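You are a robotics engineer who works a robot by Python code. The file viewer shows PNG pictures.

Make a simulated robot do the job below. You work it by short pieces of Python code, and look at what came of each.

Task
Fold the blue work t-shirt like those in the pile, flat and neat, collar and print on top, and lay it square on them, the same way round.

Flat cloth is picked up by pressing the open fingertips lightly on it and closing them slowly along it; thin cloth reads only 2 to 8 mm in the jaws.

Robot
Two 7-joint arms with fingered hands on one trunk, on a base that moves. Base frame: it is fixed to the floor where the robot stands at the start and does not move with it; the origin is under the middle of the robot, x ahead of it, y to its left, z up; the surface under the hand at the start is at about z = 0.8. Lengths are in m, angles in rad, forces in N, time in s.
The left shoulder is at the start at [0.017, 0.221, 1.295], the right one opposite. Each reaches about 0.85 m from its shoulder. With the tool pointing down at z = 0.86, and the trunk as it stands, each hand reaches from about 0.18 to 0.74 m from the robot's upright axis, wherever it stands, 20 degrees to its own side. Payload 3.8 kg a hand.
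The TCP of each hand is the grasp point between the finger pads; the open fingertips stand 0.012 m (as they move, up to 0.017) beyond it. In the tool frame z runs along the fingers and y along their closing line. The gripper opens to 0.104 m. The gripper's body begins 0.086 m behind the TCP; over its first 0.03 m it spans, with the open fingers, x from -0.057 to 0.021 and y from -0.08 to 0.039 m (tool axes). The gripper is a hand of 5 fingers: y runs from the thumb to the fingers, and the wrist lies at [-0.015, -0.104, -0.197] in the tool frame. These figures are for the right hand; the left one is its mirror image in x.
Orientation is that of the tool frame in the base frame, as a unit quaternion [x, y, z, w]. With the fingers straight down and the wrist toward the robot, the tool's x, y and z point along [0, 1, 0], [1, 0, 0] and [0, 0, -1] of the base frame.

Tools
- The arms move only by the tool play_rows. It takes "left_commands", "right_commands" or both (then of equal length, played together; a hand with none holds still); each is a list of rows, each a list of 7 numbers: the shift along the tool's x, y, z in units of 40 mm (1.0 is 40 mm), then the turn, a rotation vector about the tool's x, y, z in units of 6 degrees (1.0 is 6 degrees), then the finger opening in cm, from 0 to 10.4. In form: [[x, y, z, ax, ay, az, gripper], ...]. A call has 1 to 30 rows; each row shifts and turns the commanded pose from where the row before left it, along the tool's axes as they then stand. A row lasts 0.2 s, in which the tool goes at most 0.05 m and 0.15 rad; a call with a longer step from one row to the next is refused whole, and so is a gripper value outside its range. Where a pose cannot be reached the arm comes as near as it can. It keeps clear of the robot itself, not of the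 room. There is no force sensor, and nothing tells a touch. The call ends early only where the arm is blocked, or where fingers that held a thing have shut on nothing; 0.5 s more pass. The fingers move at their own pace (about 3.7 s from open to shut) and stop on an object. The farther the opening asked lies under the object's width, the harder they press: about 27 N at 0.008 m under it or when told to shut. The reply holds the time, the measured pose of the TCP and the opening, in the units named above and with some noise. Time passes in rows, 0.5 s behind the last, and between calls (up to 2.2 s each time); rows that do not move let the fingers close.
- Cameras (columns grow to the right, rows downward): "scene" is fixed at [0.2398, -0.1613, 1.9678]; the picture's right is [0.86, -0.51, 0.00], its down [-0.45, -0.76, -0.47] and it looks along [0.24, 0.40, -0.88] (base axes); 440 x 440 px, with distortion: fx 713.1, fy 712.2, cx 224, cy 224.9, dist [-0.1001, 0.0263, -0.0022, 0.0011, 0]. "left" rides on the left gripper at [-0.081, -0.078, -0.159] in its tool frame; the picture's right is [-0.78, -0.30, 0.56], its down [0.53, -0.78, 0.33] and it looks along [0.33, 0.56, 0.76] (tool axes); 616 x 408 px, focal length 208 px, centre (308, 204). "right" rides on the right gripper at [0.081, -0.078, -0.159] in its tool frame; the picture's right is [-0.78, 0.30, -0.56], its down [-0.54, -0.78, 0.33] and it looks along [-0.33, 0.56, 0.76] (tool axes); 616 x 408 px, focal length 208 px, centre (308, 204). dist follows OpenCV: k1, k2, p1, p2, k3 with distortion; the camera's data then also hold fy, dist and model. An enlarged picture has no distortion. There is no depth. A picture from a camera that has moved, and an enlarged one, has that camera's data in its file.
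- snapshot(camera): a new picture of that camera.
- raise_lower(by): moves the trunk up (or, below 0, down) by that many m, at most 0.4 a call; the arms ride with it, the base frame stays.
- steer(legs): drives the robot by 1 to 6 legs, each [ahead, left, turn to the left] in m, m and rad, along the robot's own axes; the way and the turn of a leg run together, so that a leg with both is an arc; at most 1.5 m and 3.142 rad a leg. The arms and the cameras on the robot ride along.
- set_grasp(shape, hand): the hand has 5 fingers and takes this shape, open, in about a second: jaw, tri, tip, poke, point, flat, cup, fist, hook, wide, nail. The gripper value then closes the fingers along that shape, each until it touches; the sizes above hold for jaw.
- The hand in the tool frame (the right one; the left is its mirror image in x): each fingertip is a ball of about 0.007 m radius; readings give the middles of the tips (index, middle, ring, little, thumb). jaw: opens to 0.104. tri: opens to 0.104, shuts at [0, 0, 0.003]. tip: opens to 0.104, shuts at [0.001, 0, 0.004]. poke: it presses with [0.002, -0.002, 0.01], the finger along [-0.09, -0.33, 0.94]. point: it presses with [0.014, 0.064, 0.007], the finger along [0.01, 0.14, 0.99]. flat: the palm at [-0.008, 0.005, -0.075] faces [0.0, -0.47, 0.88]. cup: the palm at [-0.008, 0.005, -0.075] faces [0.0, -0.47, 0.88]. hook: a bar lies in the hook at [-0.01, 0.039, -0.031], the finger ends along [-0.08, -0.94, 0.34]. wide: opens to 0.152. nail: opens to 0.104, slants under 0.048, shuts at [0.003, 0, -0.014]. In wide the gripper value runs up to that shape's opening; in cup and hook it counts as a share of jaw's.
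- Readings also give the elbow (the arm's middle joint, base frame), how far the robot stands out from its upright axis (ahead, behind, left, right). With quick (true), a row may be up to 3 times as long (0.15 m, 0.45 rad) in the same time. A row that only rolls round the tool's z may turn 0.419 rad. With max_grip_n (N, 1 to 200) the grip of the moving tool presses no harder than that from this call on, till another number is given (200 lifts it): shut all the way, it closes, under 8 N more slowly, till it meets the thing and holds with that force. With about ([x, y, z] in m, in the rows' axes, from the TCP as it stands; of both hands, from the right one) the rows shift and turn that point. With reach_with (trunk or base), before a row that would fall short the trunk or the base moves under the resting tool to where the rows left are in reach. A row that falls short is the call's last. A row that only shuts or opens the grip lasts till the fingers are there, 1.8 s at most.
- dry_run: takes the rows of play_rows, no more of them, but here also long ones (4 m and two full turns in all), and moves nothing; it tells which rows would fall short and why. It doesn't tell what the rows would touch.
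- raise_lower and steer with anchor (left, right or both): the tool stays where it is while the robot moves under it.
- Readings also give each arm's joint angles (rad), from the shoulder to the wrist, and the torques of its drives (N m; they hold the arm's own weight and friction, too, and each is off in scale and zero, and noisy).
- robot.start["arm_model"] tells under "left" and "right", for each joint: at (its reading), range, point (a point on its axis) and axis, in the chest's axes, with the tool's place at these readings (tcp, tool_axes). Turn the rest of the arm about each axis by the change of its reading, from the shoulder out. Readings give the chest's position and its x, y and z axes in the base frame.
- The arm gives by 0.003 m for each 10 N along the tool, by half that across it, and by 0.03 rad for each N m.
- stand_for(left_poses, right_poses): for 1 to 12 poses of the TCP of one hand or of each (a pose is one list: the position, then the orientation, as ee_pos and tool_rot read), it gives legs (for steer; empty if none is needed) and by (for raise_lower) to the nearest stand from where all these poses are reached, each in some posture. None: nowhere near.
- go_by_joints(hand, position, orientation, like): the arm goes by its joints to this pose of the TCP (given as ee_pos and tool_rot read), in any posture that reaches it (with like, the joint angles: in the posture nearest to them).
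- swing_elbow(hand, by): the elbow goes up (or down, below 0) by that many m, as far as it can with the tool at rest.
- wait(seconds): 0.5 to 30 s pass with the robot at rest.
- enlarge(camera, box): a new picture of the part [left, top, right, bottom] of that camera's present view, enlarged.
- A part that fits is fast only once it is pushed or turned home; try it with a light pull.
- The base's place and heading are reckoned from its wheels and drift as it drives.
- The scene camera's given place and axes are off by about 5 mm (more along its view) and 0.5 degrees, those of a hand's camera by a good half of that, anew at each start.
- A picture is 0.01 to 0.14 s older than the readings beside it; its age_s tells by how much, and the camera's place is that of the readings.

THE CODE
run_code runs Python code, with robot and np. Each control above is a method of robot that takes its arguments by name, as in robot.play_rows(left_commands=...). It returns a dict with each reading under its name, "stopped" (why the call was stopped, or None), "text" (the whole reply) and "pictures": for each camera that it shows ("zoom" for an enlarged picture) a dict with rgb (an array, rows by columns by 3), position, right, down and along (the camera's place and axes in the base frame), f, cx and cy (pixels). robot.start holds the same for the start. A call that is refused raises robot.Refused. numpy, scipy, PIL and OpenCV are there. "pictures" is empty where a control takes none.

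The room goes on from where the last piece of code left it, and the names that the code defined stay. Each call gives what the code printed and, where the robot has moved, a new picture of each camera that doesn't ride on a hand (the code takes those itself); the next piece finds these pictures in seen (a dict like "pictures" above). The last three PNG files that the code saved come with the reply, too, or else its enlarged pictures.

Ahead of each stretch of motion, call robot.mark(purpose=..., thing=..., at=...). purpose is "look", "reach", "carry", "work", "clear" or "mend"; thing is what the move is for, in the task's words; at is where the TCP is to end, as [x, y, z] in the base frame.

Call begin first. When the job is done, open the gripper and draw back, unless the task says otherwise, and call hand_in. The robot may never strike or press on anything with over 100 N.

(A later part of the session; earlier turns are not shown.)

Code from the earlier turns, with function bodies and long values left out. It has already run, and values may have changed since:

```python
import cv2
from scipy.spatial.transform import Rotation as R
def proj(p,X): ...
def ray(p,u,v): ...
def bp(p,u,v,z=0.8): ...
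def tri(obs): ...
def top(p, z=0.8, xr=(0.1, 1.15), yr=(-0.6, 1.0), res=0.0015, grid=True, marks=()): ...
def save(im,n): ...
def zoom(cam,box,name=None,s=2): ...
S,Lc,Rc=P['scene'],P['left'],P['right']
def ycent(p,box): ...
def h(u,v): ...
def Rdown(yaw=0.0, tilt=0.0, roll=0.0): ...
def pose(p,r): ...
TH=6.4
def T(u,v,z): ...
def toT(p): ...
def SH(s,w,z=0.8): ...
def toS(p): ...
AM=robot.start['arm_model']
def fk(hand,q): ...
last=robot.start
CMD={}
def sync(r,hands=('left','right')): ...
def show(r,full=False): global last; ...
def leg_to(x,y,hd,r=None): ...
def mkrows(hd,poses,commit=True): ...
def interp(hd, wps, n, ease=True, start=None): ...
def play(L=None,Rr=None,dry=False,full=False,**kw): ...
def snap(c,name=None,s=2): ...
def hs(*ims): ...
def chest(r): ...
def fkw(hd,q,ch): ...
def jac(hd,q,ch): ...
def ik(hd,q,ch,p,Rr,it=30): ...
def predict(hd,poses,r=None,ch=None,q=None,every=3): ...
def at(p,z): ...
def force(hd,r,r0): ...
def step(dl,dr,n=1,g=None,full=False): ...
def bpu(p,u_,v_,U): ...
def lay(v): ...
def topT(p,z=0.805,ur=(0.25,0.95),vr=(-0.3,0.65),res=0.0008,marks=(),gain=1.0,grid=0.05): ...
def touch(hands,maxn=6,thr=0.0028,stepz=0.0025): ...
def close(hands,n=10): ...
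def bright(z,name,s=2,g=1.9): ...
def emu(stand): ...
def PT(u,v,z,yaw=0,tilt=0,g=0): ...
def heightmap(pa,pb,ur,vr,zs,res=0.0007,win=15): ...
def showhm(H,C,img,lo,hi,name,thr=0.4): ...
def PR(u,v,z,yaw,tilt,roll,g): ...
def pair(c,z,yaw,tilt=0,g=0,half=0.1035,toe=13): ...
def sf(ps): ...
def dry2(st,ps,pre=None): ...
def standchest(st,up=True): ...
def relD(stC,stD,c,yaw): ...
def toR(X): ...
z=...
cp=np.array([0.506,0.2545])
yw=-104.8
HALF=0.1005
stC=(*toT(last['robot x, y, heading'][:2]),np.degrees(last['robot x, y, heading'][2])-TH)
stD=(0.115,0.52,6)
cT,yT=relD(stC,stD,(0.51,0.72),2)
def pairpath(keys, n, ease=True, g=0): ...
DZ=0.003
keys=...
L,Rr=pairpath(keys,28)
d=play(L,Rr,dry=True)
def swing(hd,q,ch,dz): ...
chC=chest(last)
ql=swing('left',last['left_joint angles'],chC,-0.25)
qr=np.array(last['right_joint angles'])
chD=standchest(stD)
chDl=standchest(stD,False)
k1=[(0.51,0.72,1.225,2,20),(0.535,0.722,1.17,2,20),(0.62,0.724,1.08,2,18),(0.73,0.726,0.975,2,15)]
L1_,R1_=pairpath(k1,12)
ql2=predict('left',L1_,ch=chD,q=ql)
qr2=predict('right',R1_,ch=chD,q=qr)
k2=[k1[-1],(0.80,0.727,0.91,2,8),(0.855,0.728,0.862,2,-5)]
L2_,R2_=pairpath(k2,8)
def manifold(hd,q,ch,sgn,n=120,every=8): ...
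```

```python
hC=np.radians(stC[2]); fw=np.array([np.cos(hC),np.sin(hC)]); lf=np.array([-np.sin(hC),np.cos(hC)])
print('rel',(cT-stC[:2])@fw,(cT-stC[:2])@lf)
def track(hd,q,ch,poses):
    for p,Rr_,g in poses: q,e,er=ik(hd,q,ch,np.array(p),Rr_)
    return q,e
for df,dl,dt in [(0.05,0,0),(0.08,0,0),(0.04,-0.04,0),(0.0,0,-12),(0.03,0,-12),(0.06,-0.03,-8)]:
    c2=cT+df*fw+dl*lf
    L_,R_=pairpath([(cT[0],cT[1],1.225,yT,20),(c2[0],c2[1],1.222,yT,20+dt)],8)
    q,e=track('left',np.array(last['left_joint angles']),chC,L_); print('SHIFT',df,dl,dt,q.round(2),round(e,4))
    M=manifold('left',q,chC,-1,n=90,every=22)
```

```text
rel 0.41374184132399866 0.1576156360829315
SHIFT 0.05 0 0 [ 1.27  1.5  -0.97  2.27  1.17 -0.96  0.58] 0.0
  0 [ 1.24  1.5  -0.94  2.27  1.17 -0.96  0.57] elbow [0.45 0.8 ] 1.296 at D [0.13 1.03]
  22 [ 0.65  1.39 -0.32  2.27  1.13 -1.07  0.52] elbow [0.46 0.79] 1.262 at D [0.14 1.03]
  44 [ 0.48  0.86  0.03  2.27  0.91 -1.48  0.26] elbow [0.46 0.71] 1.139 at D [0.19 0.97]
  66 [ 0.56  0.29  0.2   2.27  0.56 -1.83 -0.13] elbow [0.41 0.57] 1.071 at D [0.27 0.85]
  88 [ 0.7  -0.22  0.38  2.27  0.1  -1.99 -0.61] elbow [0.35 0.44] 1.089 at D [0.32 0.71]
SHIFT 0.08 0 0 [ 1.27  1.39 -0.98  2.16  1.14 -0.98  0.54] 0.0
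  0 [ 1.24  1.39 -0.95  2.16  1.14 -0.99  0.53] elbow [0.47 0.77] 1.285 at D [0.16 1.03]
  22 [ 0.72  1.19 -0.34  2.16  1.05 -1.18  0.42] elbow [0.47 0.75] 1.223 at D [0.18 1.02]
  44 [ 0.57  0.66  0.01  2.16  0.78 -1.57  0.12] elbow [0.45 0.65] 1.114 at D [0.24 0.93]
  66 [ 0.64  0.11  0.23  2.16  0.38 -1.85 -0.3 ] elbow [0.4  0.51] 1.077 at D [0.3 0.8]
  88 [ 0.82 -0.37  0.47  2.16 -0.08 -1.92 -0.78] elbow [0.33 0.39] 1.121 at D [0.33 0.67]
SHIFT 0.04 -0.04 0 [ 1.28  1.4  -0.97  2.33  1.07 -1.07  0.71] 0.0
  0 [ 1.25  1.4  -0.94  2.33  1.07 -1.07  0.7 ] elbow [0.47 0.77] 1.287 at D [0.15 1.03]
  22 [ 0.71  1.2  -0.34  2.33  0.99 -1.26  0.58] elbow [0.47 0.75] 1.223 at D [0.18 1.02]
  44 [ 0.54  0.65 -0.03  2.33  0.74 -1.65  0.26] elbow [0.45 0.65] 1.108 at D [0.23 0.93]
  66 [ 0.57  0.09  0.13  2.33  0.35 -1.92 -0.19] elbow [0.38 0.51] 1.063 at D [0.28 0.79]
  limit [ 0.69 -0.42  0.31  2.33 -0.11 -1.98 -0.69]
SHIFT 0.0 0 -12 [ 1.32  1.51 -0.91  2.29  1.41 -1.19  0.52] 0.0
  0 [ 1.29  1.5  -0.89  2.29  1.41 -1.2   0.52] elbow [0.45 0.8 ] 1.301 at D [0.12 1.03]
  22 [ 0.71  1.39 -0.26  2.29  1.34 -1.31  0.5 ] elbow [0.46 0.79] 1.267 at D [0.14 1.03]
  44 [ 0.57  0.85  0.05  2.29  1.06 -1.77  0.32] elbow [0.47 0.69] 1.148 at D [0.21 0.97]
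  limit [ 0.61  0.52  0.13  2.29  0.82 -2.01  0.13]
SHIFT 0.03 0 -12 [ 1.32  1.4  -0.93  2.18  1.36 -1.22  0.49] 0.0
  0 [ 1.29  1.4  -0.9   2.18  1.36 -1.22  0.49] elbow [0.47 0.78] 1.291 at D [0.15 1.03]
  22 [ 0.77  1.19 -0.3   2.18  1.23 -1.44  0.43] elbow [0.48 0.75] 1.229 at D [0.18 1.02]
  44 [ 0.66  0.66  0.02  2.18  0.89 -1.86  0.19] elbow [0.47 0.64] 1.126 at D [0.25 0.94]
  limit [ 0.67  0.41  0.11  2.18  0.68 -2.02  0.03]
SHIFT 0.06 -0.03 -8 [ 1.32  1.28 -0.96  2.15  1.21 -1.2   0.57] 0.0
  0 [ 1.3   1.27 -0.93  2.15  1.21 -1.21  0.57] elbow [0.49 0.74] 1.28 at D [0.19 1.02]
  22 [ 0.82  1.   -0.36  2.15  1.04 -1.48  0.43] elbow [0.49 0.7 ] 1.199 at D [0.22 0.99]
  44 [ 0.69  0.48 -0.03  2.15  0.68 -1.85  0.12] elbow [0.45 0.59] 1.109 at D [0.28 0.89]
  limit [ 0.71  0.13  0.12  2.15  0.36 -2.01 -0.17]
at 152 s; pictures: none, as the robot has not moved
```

```python
import inspect
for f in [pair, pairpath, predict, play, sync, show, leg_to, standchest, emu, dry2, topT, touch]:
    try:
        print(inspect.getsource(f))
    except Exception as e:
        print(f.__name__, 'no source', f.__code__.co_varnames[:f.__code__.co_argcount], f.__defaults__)
print(cT,yT,fw,lf,stC,stD)
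print(last['text'])
```

```text
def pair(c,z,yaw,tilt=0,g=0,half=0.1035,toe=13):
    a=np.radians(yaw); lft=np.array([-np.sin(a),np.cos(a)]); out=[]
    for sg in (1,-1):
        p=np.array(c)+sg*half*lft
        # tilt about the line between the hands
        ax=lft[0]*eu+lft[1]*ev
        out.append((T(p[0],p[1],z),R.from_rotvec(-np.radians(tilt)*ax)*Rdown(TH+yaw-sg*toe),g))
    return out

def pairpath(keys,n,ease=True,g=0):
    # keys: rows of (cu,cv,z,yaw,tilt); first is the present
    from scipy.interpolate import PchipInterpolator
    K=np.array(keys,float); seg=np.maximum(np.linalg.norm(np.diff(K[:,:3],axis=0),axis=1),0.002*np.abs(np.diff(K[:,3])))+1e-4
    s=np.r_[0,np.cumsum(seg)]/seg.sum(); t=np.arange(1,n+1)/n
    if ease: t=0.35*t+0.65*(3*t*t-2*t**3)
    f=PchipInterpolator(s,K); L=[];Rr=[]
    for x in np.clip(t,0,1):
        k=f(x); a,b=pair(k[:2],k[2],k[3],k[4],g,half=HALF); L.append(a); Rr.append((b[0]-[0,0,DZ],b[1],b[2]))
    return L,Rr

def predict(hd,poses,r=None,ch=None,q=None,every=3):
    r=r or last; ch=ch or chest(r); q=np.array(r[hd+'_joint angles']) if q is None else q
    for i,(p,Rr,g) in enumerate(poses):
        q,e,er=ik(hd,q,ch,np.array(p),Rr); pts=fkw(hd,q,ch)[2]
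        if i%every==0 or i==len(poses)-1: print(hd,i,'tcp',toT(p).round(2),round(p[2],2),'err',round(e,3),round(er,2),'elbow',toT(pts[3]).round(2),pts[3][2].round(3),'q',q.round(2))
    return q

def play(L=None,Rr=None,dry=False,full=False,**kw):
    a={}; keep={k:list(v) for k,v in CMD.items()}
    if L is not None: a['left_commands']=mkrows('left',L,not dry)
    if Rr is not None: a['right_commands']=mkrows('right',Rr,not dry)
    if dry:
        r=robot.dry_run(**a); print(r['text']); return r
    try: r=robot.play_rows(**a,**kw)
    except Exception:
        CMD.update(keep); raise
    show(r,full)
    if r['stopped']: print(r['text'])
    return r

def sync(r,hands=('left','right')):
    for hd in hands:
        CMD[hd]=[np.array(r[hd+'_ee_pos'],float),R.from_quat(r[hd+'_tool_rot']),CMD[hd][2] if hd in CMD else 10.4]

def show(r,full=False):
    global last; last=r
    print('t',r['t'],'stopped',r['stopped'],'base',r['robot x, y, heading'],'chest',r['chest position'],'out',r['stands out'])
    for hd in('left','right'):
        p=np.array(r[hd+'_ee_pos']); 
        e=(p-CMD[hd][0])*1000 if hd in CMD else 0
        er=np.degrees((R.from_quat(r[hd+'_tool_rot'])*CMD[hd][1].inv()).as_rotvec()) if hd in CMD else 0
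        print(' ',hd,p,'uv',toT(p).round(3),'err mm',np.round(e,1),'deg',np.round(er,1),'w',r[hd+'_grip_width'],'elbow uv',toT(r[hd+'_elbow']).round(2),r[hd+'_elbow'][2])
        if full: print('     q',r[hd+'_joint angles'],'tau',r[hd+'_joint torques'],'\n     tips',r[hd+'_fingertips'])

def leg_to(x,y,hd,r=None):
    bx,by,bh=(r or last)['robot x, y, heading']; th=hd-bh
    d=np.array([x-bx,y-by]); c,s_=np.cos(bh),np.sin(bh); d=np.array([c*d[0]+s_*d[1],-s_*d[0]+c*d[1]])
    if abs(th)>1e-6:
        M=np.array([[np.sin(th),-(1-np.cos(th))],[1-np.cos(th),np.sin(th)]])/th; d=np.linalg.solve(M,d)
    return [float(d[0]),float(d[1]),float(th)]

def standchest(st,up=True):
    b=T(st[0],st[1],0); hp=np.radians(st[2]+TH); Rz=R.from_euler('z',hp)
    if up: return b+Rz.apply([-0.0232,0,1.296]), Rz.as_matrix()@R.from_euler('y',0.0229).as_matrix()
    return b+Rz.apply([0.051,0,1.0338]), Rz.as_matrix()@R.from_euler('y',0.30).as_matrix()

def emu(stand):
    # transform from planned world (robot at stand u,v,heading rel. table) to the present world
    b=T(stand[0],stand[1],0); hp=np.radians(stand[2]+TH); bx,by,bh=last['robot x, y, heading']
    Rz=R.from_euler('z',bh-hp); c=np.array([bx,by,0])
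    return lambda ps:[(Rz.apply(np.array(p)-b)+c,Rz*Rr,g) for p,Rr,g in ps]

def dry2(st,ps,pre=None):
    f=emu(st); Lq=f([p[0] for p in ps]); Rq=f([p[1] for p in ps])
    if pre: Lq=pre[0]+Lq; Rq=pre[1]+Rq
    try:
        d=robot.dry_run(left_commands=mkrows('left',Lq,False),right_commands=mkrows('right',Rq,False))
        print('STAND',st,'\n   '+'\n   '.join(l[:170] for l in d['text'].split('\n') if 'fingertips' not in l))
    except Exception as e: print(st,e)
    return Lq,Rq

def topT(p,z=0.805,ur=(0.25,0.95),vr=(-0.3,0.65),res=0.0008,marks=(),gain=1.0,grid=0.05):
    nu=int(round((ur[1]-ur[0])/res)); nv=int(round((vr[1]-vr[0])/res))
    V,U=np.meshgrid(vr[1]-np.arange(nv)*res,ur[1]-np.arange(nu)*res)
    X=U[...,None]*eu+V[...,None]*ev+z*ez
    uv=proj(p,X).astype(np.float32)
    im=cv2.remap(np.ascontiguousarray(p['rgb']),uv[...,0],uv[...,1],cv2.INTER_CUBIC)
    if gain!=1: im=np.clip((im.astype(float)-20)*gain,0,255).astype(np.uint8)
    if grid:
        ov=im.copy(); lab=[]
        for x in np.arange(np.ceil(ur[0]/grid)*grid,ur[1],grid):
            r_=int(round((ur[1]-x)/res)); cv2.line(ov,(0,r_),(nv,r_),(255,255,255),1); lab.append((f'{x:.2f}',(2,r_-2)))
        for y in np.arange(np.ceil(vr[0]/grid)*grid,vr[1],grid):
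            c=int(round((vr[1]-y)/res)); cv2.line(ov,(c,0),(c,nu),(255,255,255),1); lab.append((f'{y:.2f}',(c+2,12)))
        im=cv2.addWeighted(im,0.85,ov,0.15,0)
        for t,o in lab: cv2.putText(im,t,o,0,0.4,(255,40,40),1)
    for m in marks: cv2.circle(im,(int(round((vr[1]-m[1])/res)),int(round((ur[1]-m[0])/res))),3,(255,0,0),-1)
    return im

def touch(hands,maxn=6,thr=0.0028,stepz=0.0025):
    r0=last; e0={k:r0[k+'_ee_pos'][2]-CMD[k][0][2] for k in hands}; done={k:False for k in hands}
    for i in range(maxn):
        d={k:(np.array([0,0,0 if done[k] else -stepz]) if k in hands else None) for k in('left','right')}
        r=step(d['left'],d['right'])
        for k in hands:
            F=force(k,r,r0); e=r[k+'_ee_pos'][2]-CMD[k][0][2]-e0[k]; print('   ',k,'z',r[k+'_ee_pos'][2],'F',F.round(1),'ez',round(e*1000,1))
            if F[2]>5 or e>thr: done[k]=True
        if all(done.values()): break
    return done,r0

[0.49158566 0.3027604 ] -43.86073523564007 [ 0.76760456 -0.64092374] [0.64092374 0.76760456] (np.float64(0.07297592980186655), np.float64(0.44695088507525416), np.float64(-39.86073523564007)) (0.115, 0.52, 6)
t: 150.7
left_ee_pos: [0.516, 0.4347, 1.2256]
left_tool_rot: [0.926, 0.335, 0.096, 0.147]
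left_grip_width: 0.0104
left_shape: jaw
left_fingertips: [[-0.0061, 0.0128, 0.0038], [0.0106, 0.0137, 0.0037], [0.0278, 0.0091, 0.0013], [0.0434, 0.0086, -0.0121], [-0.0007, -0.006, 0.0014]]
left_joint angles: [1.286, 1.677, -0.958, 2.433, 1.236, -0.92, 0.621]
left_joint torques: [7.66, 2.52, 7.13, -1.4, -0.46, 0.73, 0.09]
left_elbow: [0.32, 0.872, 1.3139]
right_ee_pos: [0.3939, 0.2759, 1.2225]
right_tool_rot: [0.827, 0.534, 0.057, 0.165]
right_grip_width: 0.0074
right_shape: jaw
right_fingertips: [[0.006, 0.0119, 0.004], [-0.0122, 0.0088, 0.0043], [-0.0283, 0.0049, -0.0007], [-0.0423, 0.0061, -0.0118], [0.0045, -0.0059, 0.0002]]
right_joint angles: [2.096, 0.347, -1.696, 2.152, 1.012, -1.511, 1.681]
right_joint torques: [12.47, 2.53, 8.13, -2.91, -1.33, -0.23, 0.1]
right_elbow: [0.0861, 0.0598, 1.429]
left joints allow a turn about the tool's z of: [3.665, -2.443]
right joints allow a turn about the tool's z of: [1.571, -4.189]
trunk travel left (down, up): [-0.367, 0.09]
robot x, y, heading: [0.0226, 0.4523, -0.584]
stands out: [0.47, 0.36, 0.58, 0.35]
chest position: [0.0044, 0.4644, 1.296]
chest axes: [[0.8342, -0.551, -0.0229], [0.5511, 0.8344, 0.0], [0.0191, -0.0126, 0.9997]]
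at 152 s; pictures: none, as the robot has not moved
```

```python
for df,dl in [(0.07,-0.03),(0.06,-0.035),(0.05,-0.04),(0.08,-0.03)]:
    c2=cT+df*fw+dl*lf
    L,Rr=pairpath([(cT[0],cT[1],1.225,yT,20),(c2[0],c2[1],1.225,yT,20)],8)
    print(df,dl,c2)
    ql=predict('left',L,every=7); qr=predict('right',Rr,every=7)
print(robot.start['arm_model']['left'])
p=robot.snapshot(camera='scene')['pictures']['scene']
save(cv2.resize(p['rgb'],None,fx=2,fy=2,interpolation=cv2.INTER_CUBIC),'sc') if True else None
```

```text
0.07 -0.03 [0.52609026 0.2348676 ]
left 0 tcp [0.56 0.37] 1.23 err 0.0 0.0 elbow [0.42 0.83] 1.312 q [ 1.28  1.65 -0.96  2.42  1.23 -0.93  0.62]
left 7 tcp [0.6  0.31] 1.23 err 0.0 0.0 elbow [0.48 0.76] 1.283 q [ 1.28  1.34 -0.97  2.22  1.08 -1.06  0.63]
right 0 tcp [0.42 0.23] 1.22 err 0.0 0.0 elbow [0.09 0.05] 1.428 q [ 2.09  0.36 -1.7   2.15  1.01 -1.5   1.67]
right 7 tcp [0.46 0.16] 1.22 err 0.0 0.0 elbow [0.07 0.03] 1.414 q [ 2.06  0.45 -1.76  2.03  0.95 -1.36  1.52]
0.06 -0.035 [0.5152096  0.23743881]
left 0 tcp [0.56 0.37] 1.23 err 0.0 0.0 elbow [0.42 0.83] 1.312 q [ 1.28  1.65 -0.96  2.42  1.23 -0.93  0.62]
left 7 tcp [0.58 0.31] 1.23 err 0.0 0.0 elbow [0.48 0.76] 1.285 q [ 1.28  1.35 -0.97  2.26  1.08 -1.07  0.66]
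right 0 tcp [0.42 0.23] 1.22 err 0.0 0.0 elbow [0.09 0.05] 1.428 q [ 2.09  0.36 -1.7   2.15  1.01 -1.5   1.68]
right 7 tcp [0.45 0.16] 1.22 err 0.0 0.0 elbow [0.06 0.03] 1.415 q [ 2.07  0.47 -1.75  2.07  0.95 -1.37  1.54]
0.05 -0.04 [0.50432893 0.24001003]
left 0 tcp [0.56 0.37] 1.23 err 0.0 0.0 elbow [0.42 0.83] 1.312 q [ 1.28  1.66 -0.96  2.42  1.23 -0.93  0.62]
left 7 tcp [0.57 0.31] 1.23 err 0.0 0.0 elbow [0.47 0.77] 1.286 q [ 1.29  1.37 -0.97  2.3   1.07 -1.08  0.69]
right 0 tcp [0.42 0.23] 1.22 err 0.0 0.0 elbow [0.09 0.05] 1.428 q [ 2.09  0.36 -1.7   2.15  1.01 -1.5   1.68]
right 7 tcp [0.43 0.17] 1.22 err 0.0 0.0 elbow [0.06 0.02] 1.416 q [ 2.07  0.5  -1.75  2.12  0.96 -1.39  1.55]
0.08 -0.03 [0.53376631 0.22845836]
left 0 tcp [0.56 0.37] 1.23 err 0.0 0.0 elbow [0.42 0.83] 1.311 q [ 1.28  1.65 -0.96  2.42  1.23 -0.93  0.62]
left 7 tcp [0.6 0.3] 1.23 err 0.0 0.0 elbow [0.48 0.75] 1.281 q [ 1.29  1.31 -0.98  2.18  1.07 -1.06  0.62]
right 0 tcp [0.42 0.22] 1.22 err 0.0 0.0 elbow [0.09 0.05] 1.427 q [ 2.09  0.36 -1.7   2.14  1.   -1.5   1.67]
right 7 tcp [0.46 0.16] 1.22 err 0.0 0.0 elbow [0.07 0.03] 1.412 q [ 2.05  0.45 -1.76  2.    0.95 -1.34  1.51]
{'at': [-0.23859, 0.57858, 0.52325, 2.50228, 0.76742, -1.6804, 0.18605], 'range': [[-1.15192, 2.96706], [-0.40143, 2.56563], [-2.56563, 2.56563], [0.03491, 2.51327], [-2.86234, 2.86234], [-2.00713, 2.00713], [-3.00197, 3.00197]], 'point': [[0.0399, 0.152, 0.0003], [0.0399, 0.221, 0.0003], [0.0225, 0.2689, -0.071], [0.0089, 0.3931, -0.2355], [0.1003, 0.3928, -0.1761], [0.2563, 0.3506, -0.0224], [0.2903, 0.3502, -0.0656]], 'axis': [[0.0, -1.0, -0.0001], [0.9717, 0.0, -0.2363], [0.1978, -0.5469, 0.8135], [0.3737, -0.7252, -0.5784], [-0.6995, 0.1892, -0.6892], [-0.1541, -0.9816, -0.1132], [-0.6171, 0.0061, 0.7869]], 'slides':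 [False, False, False, False, False, False, False], 'tcp': [0.3644, 0.3345, -0.2175], 'tool_axes': [[0.0087, 1.0, -0.001], [0.9998, -0.0087, 0.0193], [0.0193, -0.0012, -0.9998]]}
Traceback (most recent call last):
  File "code74", line 9, in <module>
    save(cv2.resize(p['rgb'],None,fx=2,fy=2,interpolation=cv2.INTER_CUBIC),'sc') if True else None
    ~~~~^^^^^^^^^^^^^^^^^^^^^^^^^^^^^^^^^^^^^^^^^^^^^^^^^^^^^^^^^^^^^^^^^^^^^^^^
  File "code2", line 42, in save
    def save(im,n): Image.fromarray(im).save(n)
                    ~~~~~~~~~~~~~~~~~~~~~~~~^^^
ValueError: unknown file extension:
at 152 s; pictures: none, as the robot has not moved
```

```python
robot.mark(purpose='carry',thing='folded blue t-shirt, to the pile',at=[float(x) for x in T(0.52,0.822,1.225)])
c2=cT+0.06*fw-0.035*lf
L,Rr=pairpath([(cT[0],cT[1],1.225,yT,20),(c2[0],c2[1],1.225,yT,20)],6)
r=play(L,Rr,full=True)
if r['left_joint angles'][1]<1.5:
    r=robot.swing_elbow(hand='left',by=-0.2); show(r,True); print(r['text'][:300])
```

```text
t 154.3 stopped None base [0.0226, 0.4523, -0.584] chest [0.0048, 0.4642, 1.2969] out [0.53, 0.36, 0.57, 0.38]
  left [0.5466 0.3719 1.2251] uv [0.585 0.309] err mm [-0.1 -1.3  0.1] deg [-0.1 -0.1  0.1] w 0.0104 elbow uv [0.48 0.76] 1.284
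     q [1.272, 1.349, -0.962, 2.258, 1.066, -1.07, 0.665] tau [10.43, 2.6, 7.74, -0.35, -0.66, 0.73, 0.05] 
     tips [[-0.0061, 0.0128, 0.0038], [0.0106, 0.0137, 0.0037], [0.0278, 0.0091, 0.0013], [0.0434, 0.0086, -0.0121], [-0.0007, -0.006, 0.0014]]
  right [0.4243 0.213  1.222 ] uv [0.445 0.164] err mm [-0.1 -0.6 -0. ] deg [ 0.1 -0.1  0.1] w 0.0061 elbow uv [0.06 0.03] 1.415
     q [2.063, 0.48, -1.754, 2.079, 0.951, -1.37, 1.541] tau [14.66, 1.82, 8.95, -2.61, -1.22, -0.15, -0.01] 
     tips [[0.0048, 0.012, 0.0052], [-0.0107, 0.0081, 0.0041], [-0.0281, 0.0043, 0.0005], [-0.0415, 0.0054, -0.0123], [0.0045, -0.0059, 0.0002]]
t 157.0 stopped None base [0.0226, 0.4523, -0.584] chest [0.0047, 0.4639, 1.2958] out [0.53, 0.36, 0.41, 0.38]
  left [0.5464 0.3724 1.2253] uv [0.585 0.309] err mm [-0.3 -0.8  0.3] deg [ 0.1 -0.2  0.1] w 0.0104 elbow uv [0.43 0.59] 1.0862
     q [0.588, 0.422, 0.023, 2.258, 0.595, -1.747, 0.068] tau [13.19, 3.78, 2.22, 3.51, -0.25, 0.92, 0.09] 
     tips [[-0.0061, 0.0128, 0.0038], [0.0106, 0.0137, 0.0037], [0.0278, 0.0091, 0.0013], [0.0434, 0.0086, -0.0121], [-0.0007, -0.006, 0.0014]]
  right [0.4245 0.2129 1.2221] uv [0.446 0.164] err mm [ 0.1 -0.7  0.1] deg [ 0.1 -0.1  0.1] w 0.0061 elbow uv [0.06 0.02] 1.4139
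     q [2.065, 0.478, -1.752, 2.077, 0.953, -1.37, 1.538] tau [14.77, 1.72, 9.09, -2.66, -1.24, -0.12, -0.01] 
     tips [[0.0048, 0.012, 0.0052], [-0.0107, 0.0081, 0.0041], [-0.0281, 0.0043, 0.0005], [-0.0415, 0.0054, -0.0123], [0.0045, -0.0059, 0.0002]]
t: 157.0
left_ee_pos: [0.5464, 0.3724, 1.2253]
left_tool_rot: [0.926, 0.333, 0.096, 0.146]
left_grip_width: 0.0104
left_shape: jaw
left_fingertips: [[-0.0061, 0.0128, 0.0038], [0.0106, 0.0137, 0.0037], [0.0278, 0.0091, 0.0013], [0.0434, 0.0086, -0.0121], [-0.0007, -0.006, 0.0014]]
left_joint angles:
at 157 s; pictures: scene
```

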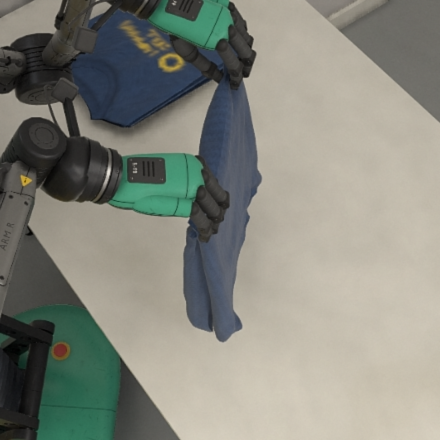

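```python
keep={k:list(v) for k,v in CMD.items()}
pl=robot.snapshot(camera='left')['pictures']['left']; pr=robot.snapshot(camera='right')['pictures']['right']
save(hs([pl['rgb'],pr['rgb']]),'hands.png')
z=robot.enlarge(camera='scene',box=[140,30,310,360])['pictures']['zoom']; save(z['rgb'],'z.png')
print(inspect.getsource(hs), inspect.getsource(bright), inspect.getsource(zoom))
```

```text
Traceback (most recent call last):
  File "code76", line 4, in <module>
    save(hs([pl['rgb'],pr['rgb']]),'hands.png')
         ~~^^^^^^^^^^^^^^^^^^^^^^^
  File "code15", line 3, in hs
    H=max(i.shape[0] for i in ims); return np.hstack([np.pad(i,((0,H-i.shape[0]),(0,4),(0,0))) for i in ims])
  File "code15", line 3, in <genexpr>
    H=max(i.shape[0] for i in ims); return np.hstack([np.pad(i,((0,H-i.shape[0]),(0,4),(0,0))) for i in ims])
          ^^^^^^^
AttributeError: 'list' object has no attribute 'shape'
at 161 s; pictures: none, as the robot has not moved
```

```python
save(hs(pl['rgb'],pr['rgb']),'hands.png')
z=robot.enlarge(camera='scene',box=[140,30,310,360])['pictures']['zoom']; save(z['rgb'],'z.png')
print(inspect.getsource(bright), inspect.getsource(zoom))
```

```text
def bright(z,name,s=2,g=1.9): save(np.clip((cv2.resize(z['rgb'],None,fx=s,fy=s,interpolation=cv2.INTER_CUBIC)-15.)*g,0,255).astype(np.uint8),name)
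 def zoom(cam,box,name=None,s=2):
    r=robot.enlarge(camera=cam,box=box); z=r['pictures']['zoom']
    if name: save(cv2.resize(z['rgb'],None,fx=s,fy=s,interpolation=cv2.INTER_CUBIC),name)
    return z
at 162 s; pictures: hands.png, z.png
```

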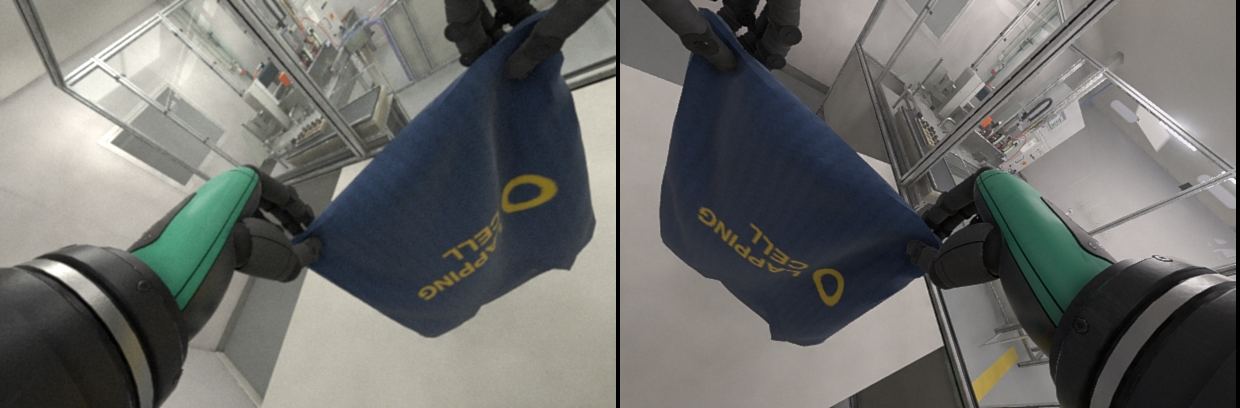

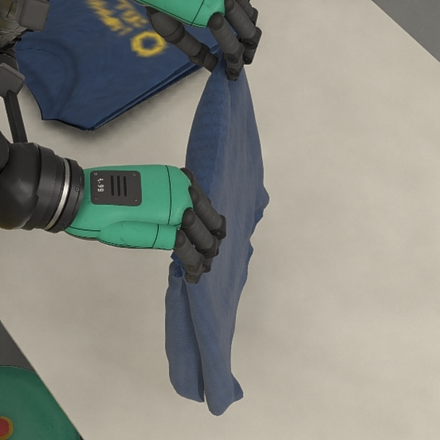

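```python
bx,by,bh=last['robot x, y, heading']
pc=(np.array(last['left_ee_pos'])+np.array(last['right_ee_pos']))/2
d=pc[:2]-[bx,by]; rel=R.from_euler('z',-bh).apply([d[0],d[1],0])
dl=np.array(last['left_ee_pos'])-np.array(last['right_ee_pos']); yawp=np.arctan2(-dl[0],dl[1])
print('rel',rel,'pair yaw rel robot',np.degrees(yawp-bh))
hD=np.radians(TH+2)-(yawp-bh)
goal=T(0.515,0.722,0); bD=goal-R.from_euler('z',hD).apply(rel)
print('stand',toT(bD),np.degrees(hD)-TH)
leg1=[0,0,float(hD-bh)]
dd=R.from_euler('z',-hD).apply(bD-[bx,by,0]); leg2=[float(dd[0]),float(dd[1]),0]
print(leg1,leg2)
robot.mark(purpose='carry',thing='folded blue t-shirt, over the pile',at=[float(x) for x in T(0.512,0.822,1.225)])
r=robot.steer(legs=[leg1,leg2]); sync(r); show(r,True); print(r['text'][-400:])
```

```text
rel [0.47416452 0.12200925 0.        ] pair yaw rel robot -3.928617733548927
stand [0.05597388 0.55166719] 5.928617733548927
[0, 0, 0.7991749716701897] [-0.005997339404083834, 0.10589099601606507, 0]
t 166.4 stopped None base [-0.0024, 0.5568, 0.214] chest [-0.0271, 0.5512, 1.2958] out [0.53, 0.38, 0.41, 0.38]
  left [0.4173 0.8752 1.2252] uv [0.512 0.823] err mm [0. 0. 0.] deg [0. 0. 0.] w 0.0103 elbow uv [0.21 0.91] 1.0871
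     q [0.588, 0.426, 0.021, 2.258, 0.597, -1.745, 0.07] tau [12.42, 3.64, 2.54, 3.62, -0.15, 1.02, 0.07] 
     tips [[-0.0061, 0.0128, 0.0038], [0.0106, 0.0137, 0.0037], [0.0278, 0.0091, 0.0013], [0.0434, 0.0086, -0.0121], [-0.0001, -0.0059, 0.0009]]
  right [0.4458 0.6764 1.2223] uv [0.518 0.622] err mm [0. 0. 0.] deg [0. 0. 0.] w 0.0021 elbow uv [0.35 0.25] 1.414
     q [2.065, 0.478, -1.752, 2.077, 0.953, -1.37, 1.539] tau [14.13, 1.34, 8.81, -2.95, -1.25, -0.11, 0.04] 
     tips [[0.0068, 0.0121, 0.0053], [-0.0113, 0.0072, 0.0045], [-0.0269, 0.0018, 0.0007], [-0.0432, 0.0034, -0.0116], [0.0072, -0.0065, 0.0024]]
-1.752, 2.077, 0.953, -1.37, 1.539]
right_joint torques: [14.13, 1.34, 8.81, -2.95, -1.25, -0.11, 0.04]
right_elbow: [0.3211, 0.29, 1.414]
trunk travel left (down, up): [-0.366, 0.09]
robot x, y, heading: [-0.0024, 0.5568, 0.214]
stands out: [0.53, 0.38, 0.41, 0.38]
chest position: [-0.0271, 0.5512, 1.2958]
chest axes: [[0.977, 0.2121, -0.0232], [-0.2121, 0.9772, 0.0002], [0.0227, 0.0047, 0.9997]]
at 167 s; pictures: scene
```

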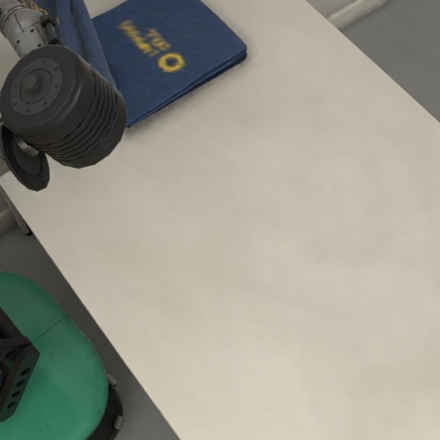

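```python
pl=robot.snapshot(camera='left')['pictures']['left']; rr=robot.snapshot(camera='right'); pr=rr['pictures']['right']
save(cv2.resize(np.vstack([pl['rgb'],pr['rgb']]),None,fx=1.6,fy=1.6,interpolation=cv2.INTER_CUBIC),'hands.png')
print(rr['text'][:900])
```

```text
taken
at 168 s; pictures: hands.png
```

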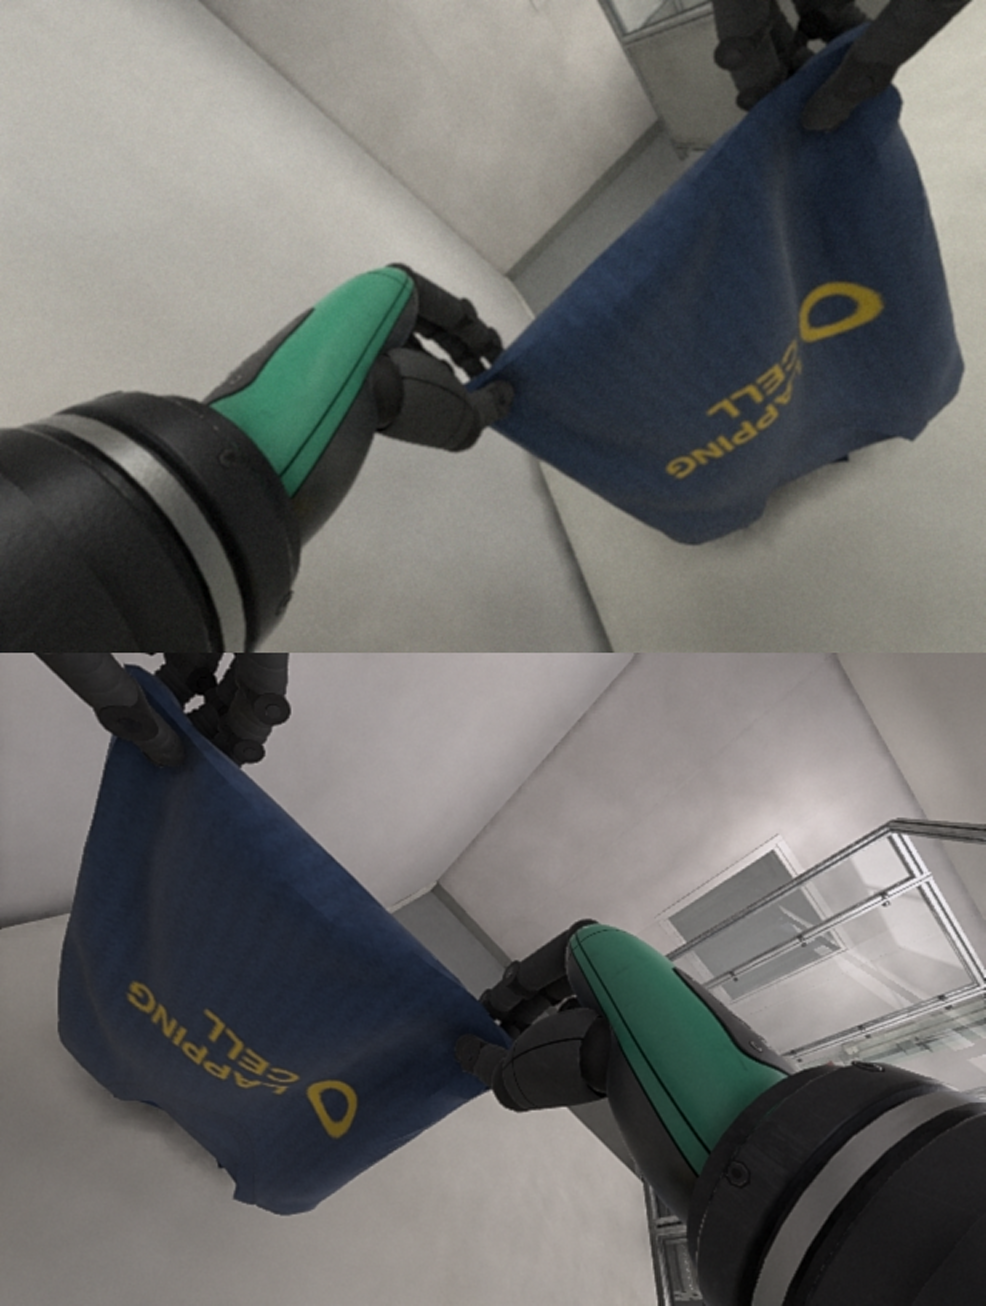

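```python
zl=zoom('left',[400,200,616,380]); zr=zoom('right',[20,200,236,380])
zs=zoom('scene',[30,0,260,170])
def br(z,g=1.9,s=1.5): return np.clip((cv2.resize(z['rgb'],None,fx=s,fy=s,interpolation=cv2.INTER_CUBIC)-15.)*g,0,255).astype(np.uint8)
save(br(zl),'zl.png'); save(br(zr),'zr.png'); save(br(zs,1.4,2),'zs.png')
print(zl['rgb'].shape,zs['rgb'].shape)
```

```text
(408, 616, 3) (440, 440, 3)
at 168 s; pictures: zl.png, zr.png, zs.png
```

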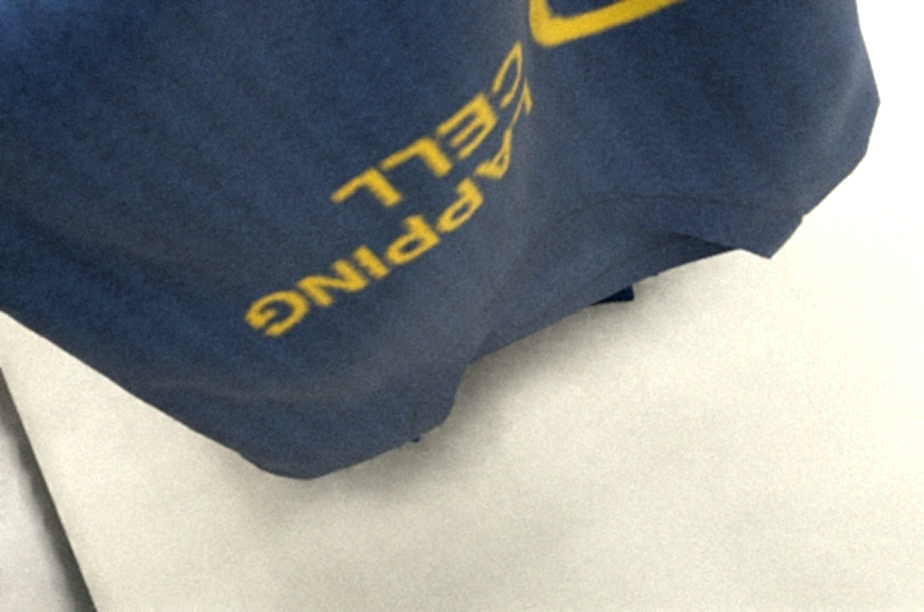

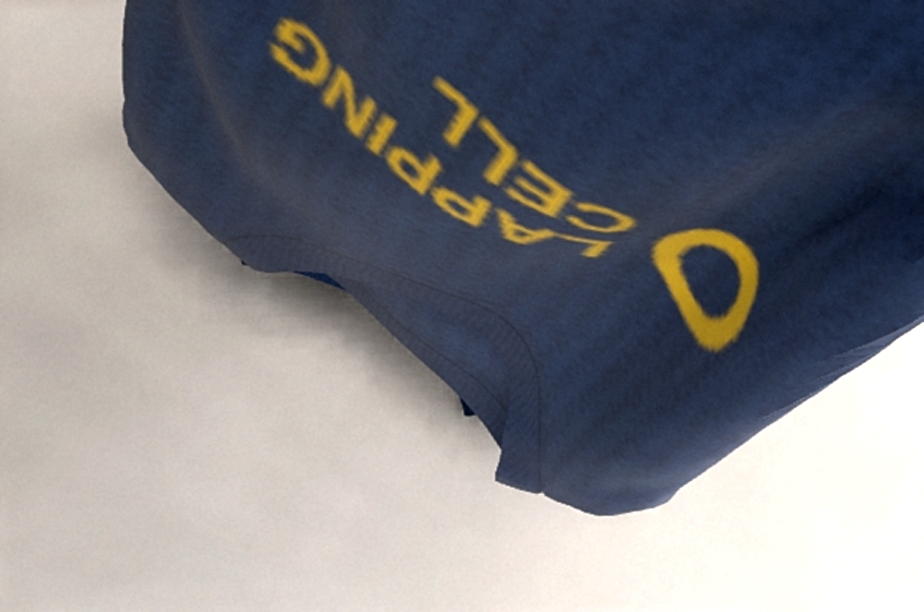

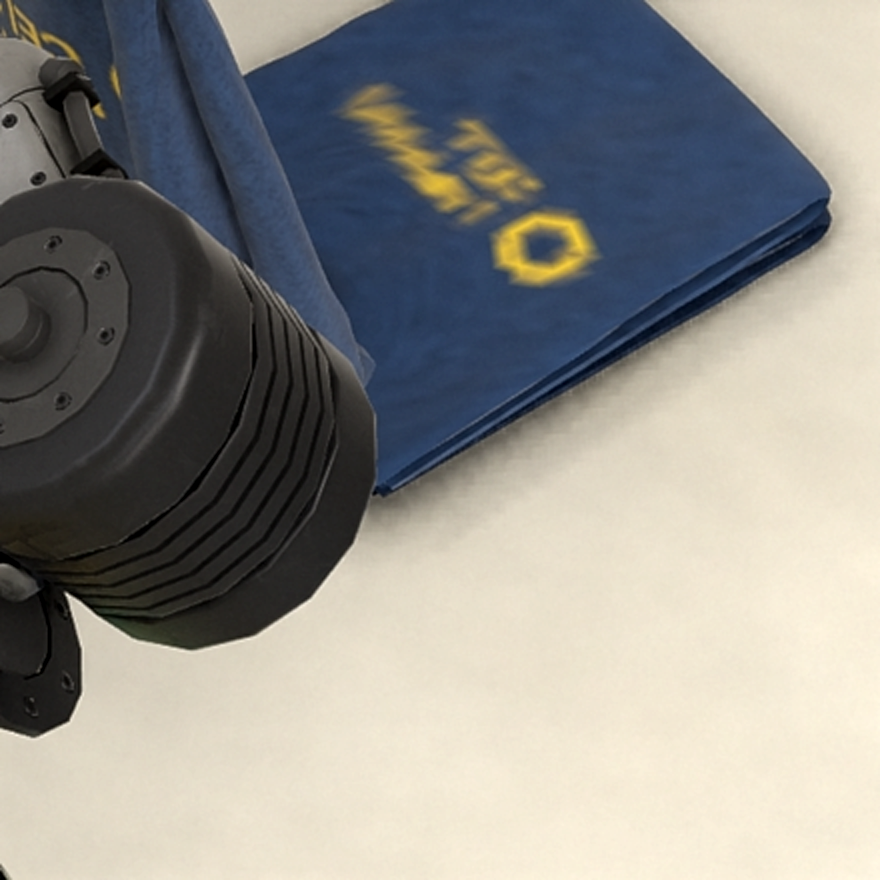

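```python
def t2(a,b,s=1.5,A=None,B=None):
    A=A or zl; B=B or zr
    X,e=tri([(A,(a[0]+.5)/s-.5,(a[1]+.5)/s-.5),(B,(b[0]+.5)/s-.5,(b[1]+.5)/s-.5)]); return toT(X).round(3),round(X[2],3),e
print('tipR',t2((770,258),(496,480)))
print('tipR seam',t2((803,215),(543,492)))
print('tipL',t2((450,415),(265,270)))
print('tipL seam',t2((410,438),(226,247)))
print('pileR',t2((633,298),(466,414)))
print('pileL',t2((416,440),(243,264)))
print('shL',t2((305,478),(128,145)))
print('shL2',t2((265,468),(124,102)))
print('shR',t2((865,155),(605,515)))
print('shR2',t2((879,102),(668,502)))
print('G',t2((268,315),(298,50)))
for n,(a,b) in dict(pR=((633,298),(466,414)),pL=((416,440),(243,264))).items():
    for z in (0.81,0.824): print(n,z,toT(bp(zl,a[0]/1.5,a[1]/1.5,z)).round(3),toT(bp(zr,b[0]/1.5,b[1]/1.5,z)).round(3))
print(toT(zl['position']),zl['position'][2],toT(zr['position']))
```

```text
tipR (array([0.472, 0.647]), np.float64(0.93), [array([-1.1, -0.7]), array([-0.8,  0.8])])
tipR seam (array([0.476, 0.63 ]), np.float64(0.937), [array([-1.4, -0.9]), array([-0.9,  1. ])])
tipL (array([0.485, 0.773]), np.float64(0.921), [array([-0., -0.]), array([-0., -0.])])
tipL seam (array([0.489, 0.794]), np.float64(0.902), [array([1.5, 1.6]), array([ 2. , -1.5])])
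pileR (array([0.506, 0.674]), np.float64(0.845), [array([-0.3, -0.2]), array([-0.3,  0.2])])
pileL (array([0.502, 0.797]), np.float64(0.85), [array([1.3, 1.4]), array([ 1.7, -1.3])])
shL (array([0.489, 0.84 ]), np.float64(0.93), [array([1.7, 2. ]), array([ 2.9, -1.8])])
shL2 (array([0.494, 0.849]), np.float64(0.948), [array([2.3, 2.8]), array([ 4.1, -2.5])])
shR (array([0.478, 0.605]), np.float64(0.95), [array([-2.5, -1.5]), array([-1.5,  1.7])])
shR2 (array([0.49 , 0.587]), np.float64(0.954), [array([-8.8, -5.4]), array([-5. ,  5.8])])
G (array([0.491, 0.79 ]), np.float64(1.071), [array([1.7, 1.9]), array([ 2.5, -1.7])])
pR 0.81 [0.516 0.669] [0.516 0.674]
pR 0.824 [0.512 0.671] [0.512 0.674]
pL 0.81 [0.514 0.8  ] [0.511 0.806]
pL 0.824 [0.51  0.799] [0.507 0.803]
[0.37034912 0.75663298] 1.3414 [0.37359185 0.67878637]
at 168 s; pictures: none, as the robot has not moved
```

```python
a=topT(S,0.826,(0.42,0.95),(0.5,0.95),0.0007,gain=1.6,marks=[(0.514,0.671),(0.511,0.802)])
save(a,'a.png')
b=topT(pl,0.80,(0.2,1.15),(0.2,1.15),0.0015); c=topT(pr,0.80,(0.2,1.15),(0.2,1.15),0.0015); d=topT(S,0.80,(0.2,1.15),(0.2,1.15),0.0015)
save(hs(b,c,d),'b.png')
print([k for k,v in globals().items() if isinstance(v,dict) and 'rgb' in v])
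```

```text
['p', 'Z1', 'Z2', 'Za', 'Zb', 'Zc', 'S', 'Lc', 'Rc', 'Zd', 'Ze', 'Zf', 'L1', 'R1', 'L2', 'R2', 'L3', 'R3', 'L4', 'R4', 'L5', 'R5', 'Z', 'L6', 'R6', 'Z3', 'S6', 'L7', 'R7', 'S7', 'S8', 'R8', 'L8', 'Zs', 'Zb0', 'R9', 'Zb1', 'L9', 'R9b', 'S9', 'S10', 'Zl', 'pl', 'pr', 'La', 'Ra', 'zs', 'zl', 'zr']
at 168 s; pictures: a.png, b.png
```

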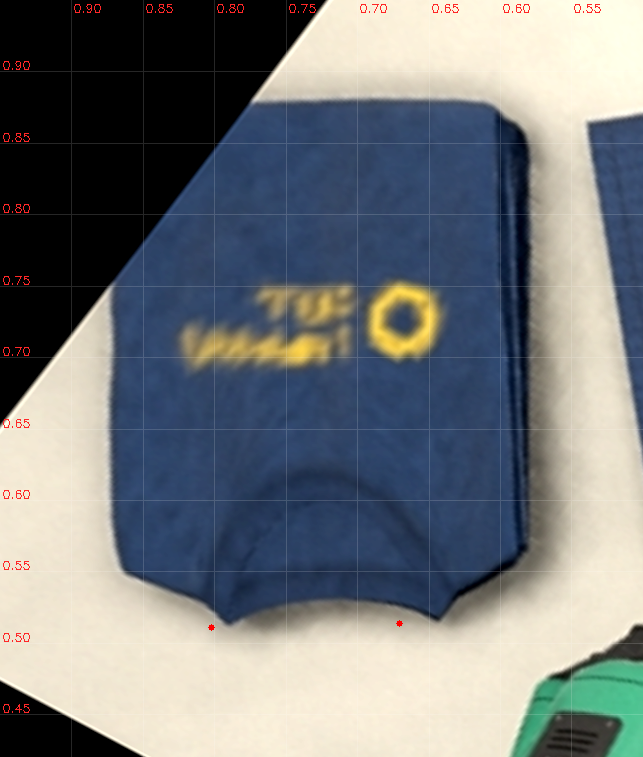

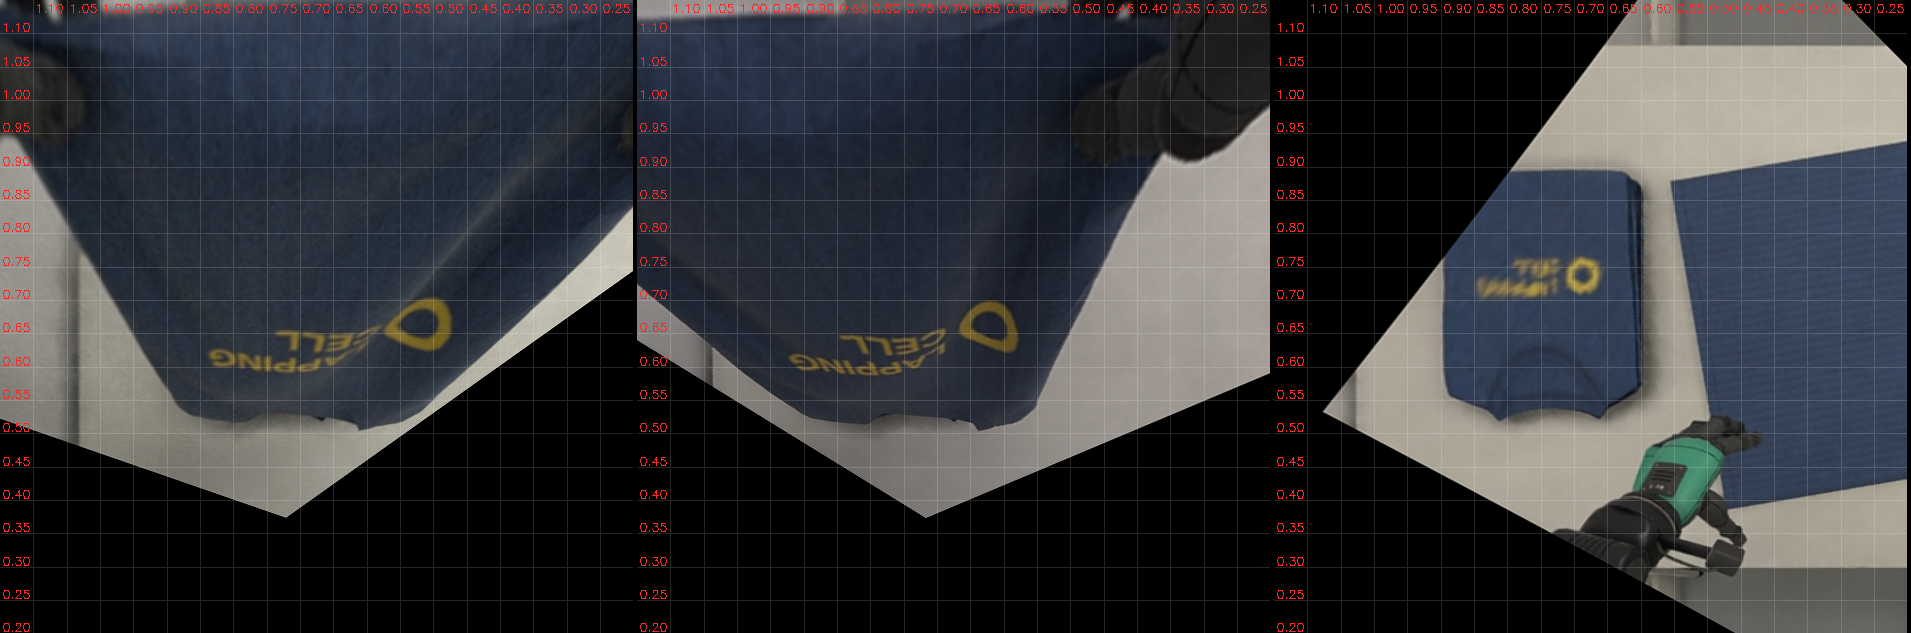

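```python
def curpair():
    a=toT(CMD['left'][0]); b=toT(CMD['right'][0]); c=(a+b)/2; d=a-b
    return (c[0],c[1],CMD['left'][0][2],np.degrees(np.arctan2(-d[0],d[1])))
k0=curpair(); print(k0)
robot.mark(purpose='carry',thing='folded blue t-shirt, collar over the collar of the pile',at=[float(x) for x in T(0.54,0.833,1.222)])
L,Rr=pairpath([k0+(20,),(0.542,0.733,1.222,2,20)],4)
r=play(L+L[-1:]*2,Rr+Rr[-1:]*2,full=True)
zl=zoom('left',[400,200,616,380]); zr=zoom('right',[20,200,236,380])
save(br(zl),'zl.png'); save(br(zr),'zr.png')
```

```text
(np.float64(0.5153381431194226), np.float64(0.7228607339911509), np.float64(1.2252), np.float64(1.758344761318024))
t 170.1 stopped None base [-0.0023, 0.5566, 0.214] chest [-0.027, 0.5513, 1.2958] out [0.55, 0.38, 0.41, 0.38]
  left [0.4415 0.8882 1.222 ] uv [0.538 0.833] err mm [-0.7 -0.1  0. ] deg [ 0.2 -0.1 -0.2] w 0.0103 elbow uv [0.21 0.91] 1.0918
     q [0.621, 0.428, 0.005, 2.159, 0.592, -1.686, 0.031] tau [13.57, 3.93, 2.66, 3.99, 0.0, 0.97, -0.01] 
     tips [[-0.0061, 0.0128, 0.0038], [0.0106, 0.0137, 0.0037], [0.0278, 0.0091, 0.0013], [0.0434, 0.0086, -0.0121], [-0.0001, -0.0059, 0.0009]]
  right [0.4718 0.6893 1.219 ] uv [0.546 0.632] err mm [ 0.2 -0.1  0. ] deg [ 0.1  0.  -0.1] w 0.0021 elbow uv [0.36 0.26] 1.407
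     q [2.03, 0.442, -1.759, 1.972, 0.932, -1.326, 1.492] tau [14.93, 1.85, 8.83, -2.69, -1.24, -0.04, 0.01] 
     tips [[0.0068, 0.0121, 0.0053], [-0.0113, 0.0072, 0.0045], [-0.0269, 0.0018, 0.0007], [-0.0432, 0.0034, -0.0116], [0.0072, -0.0065, 0.0024]]
at 171 s; pictures: scene, zl.png, zr.png
```

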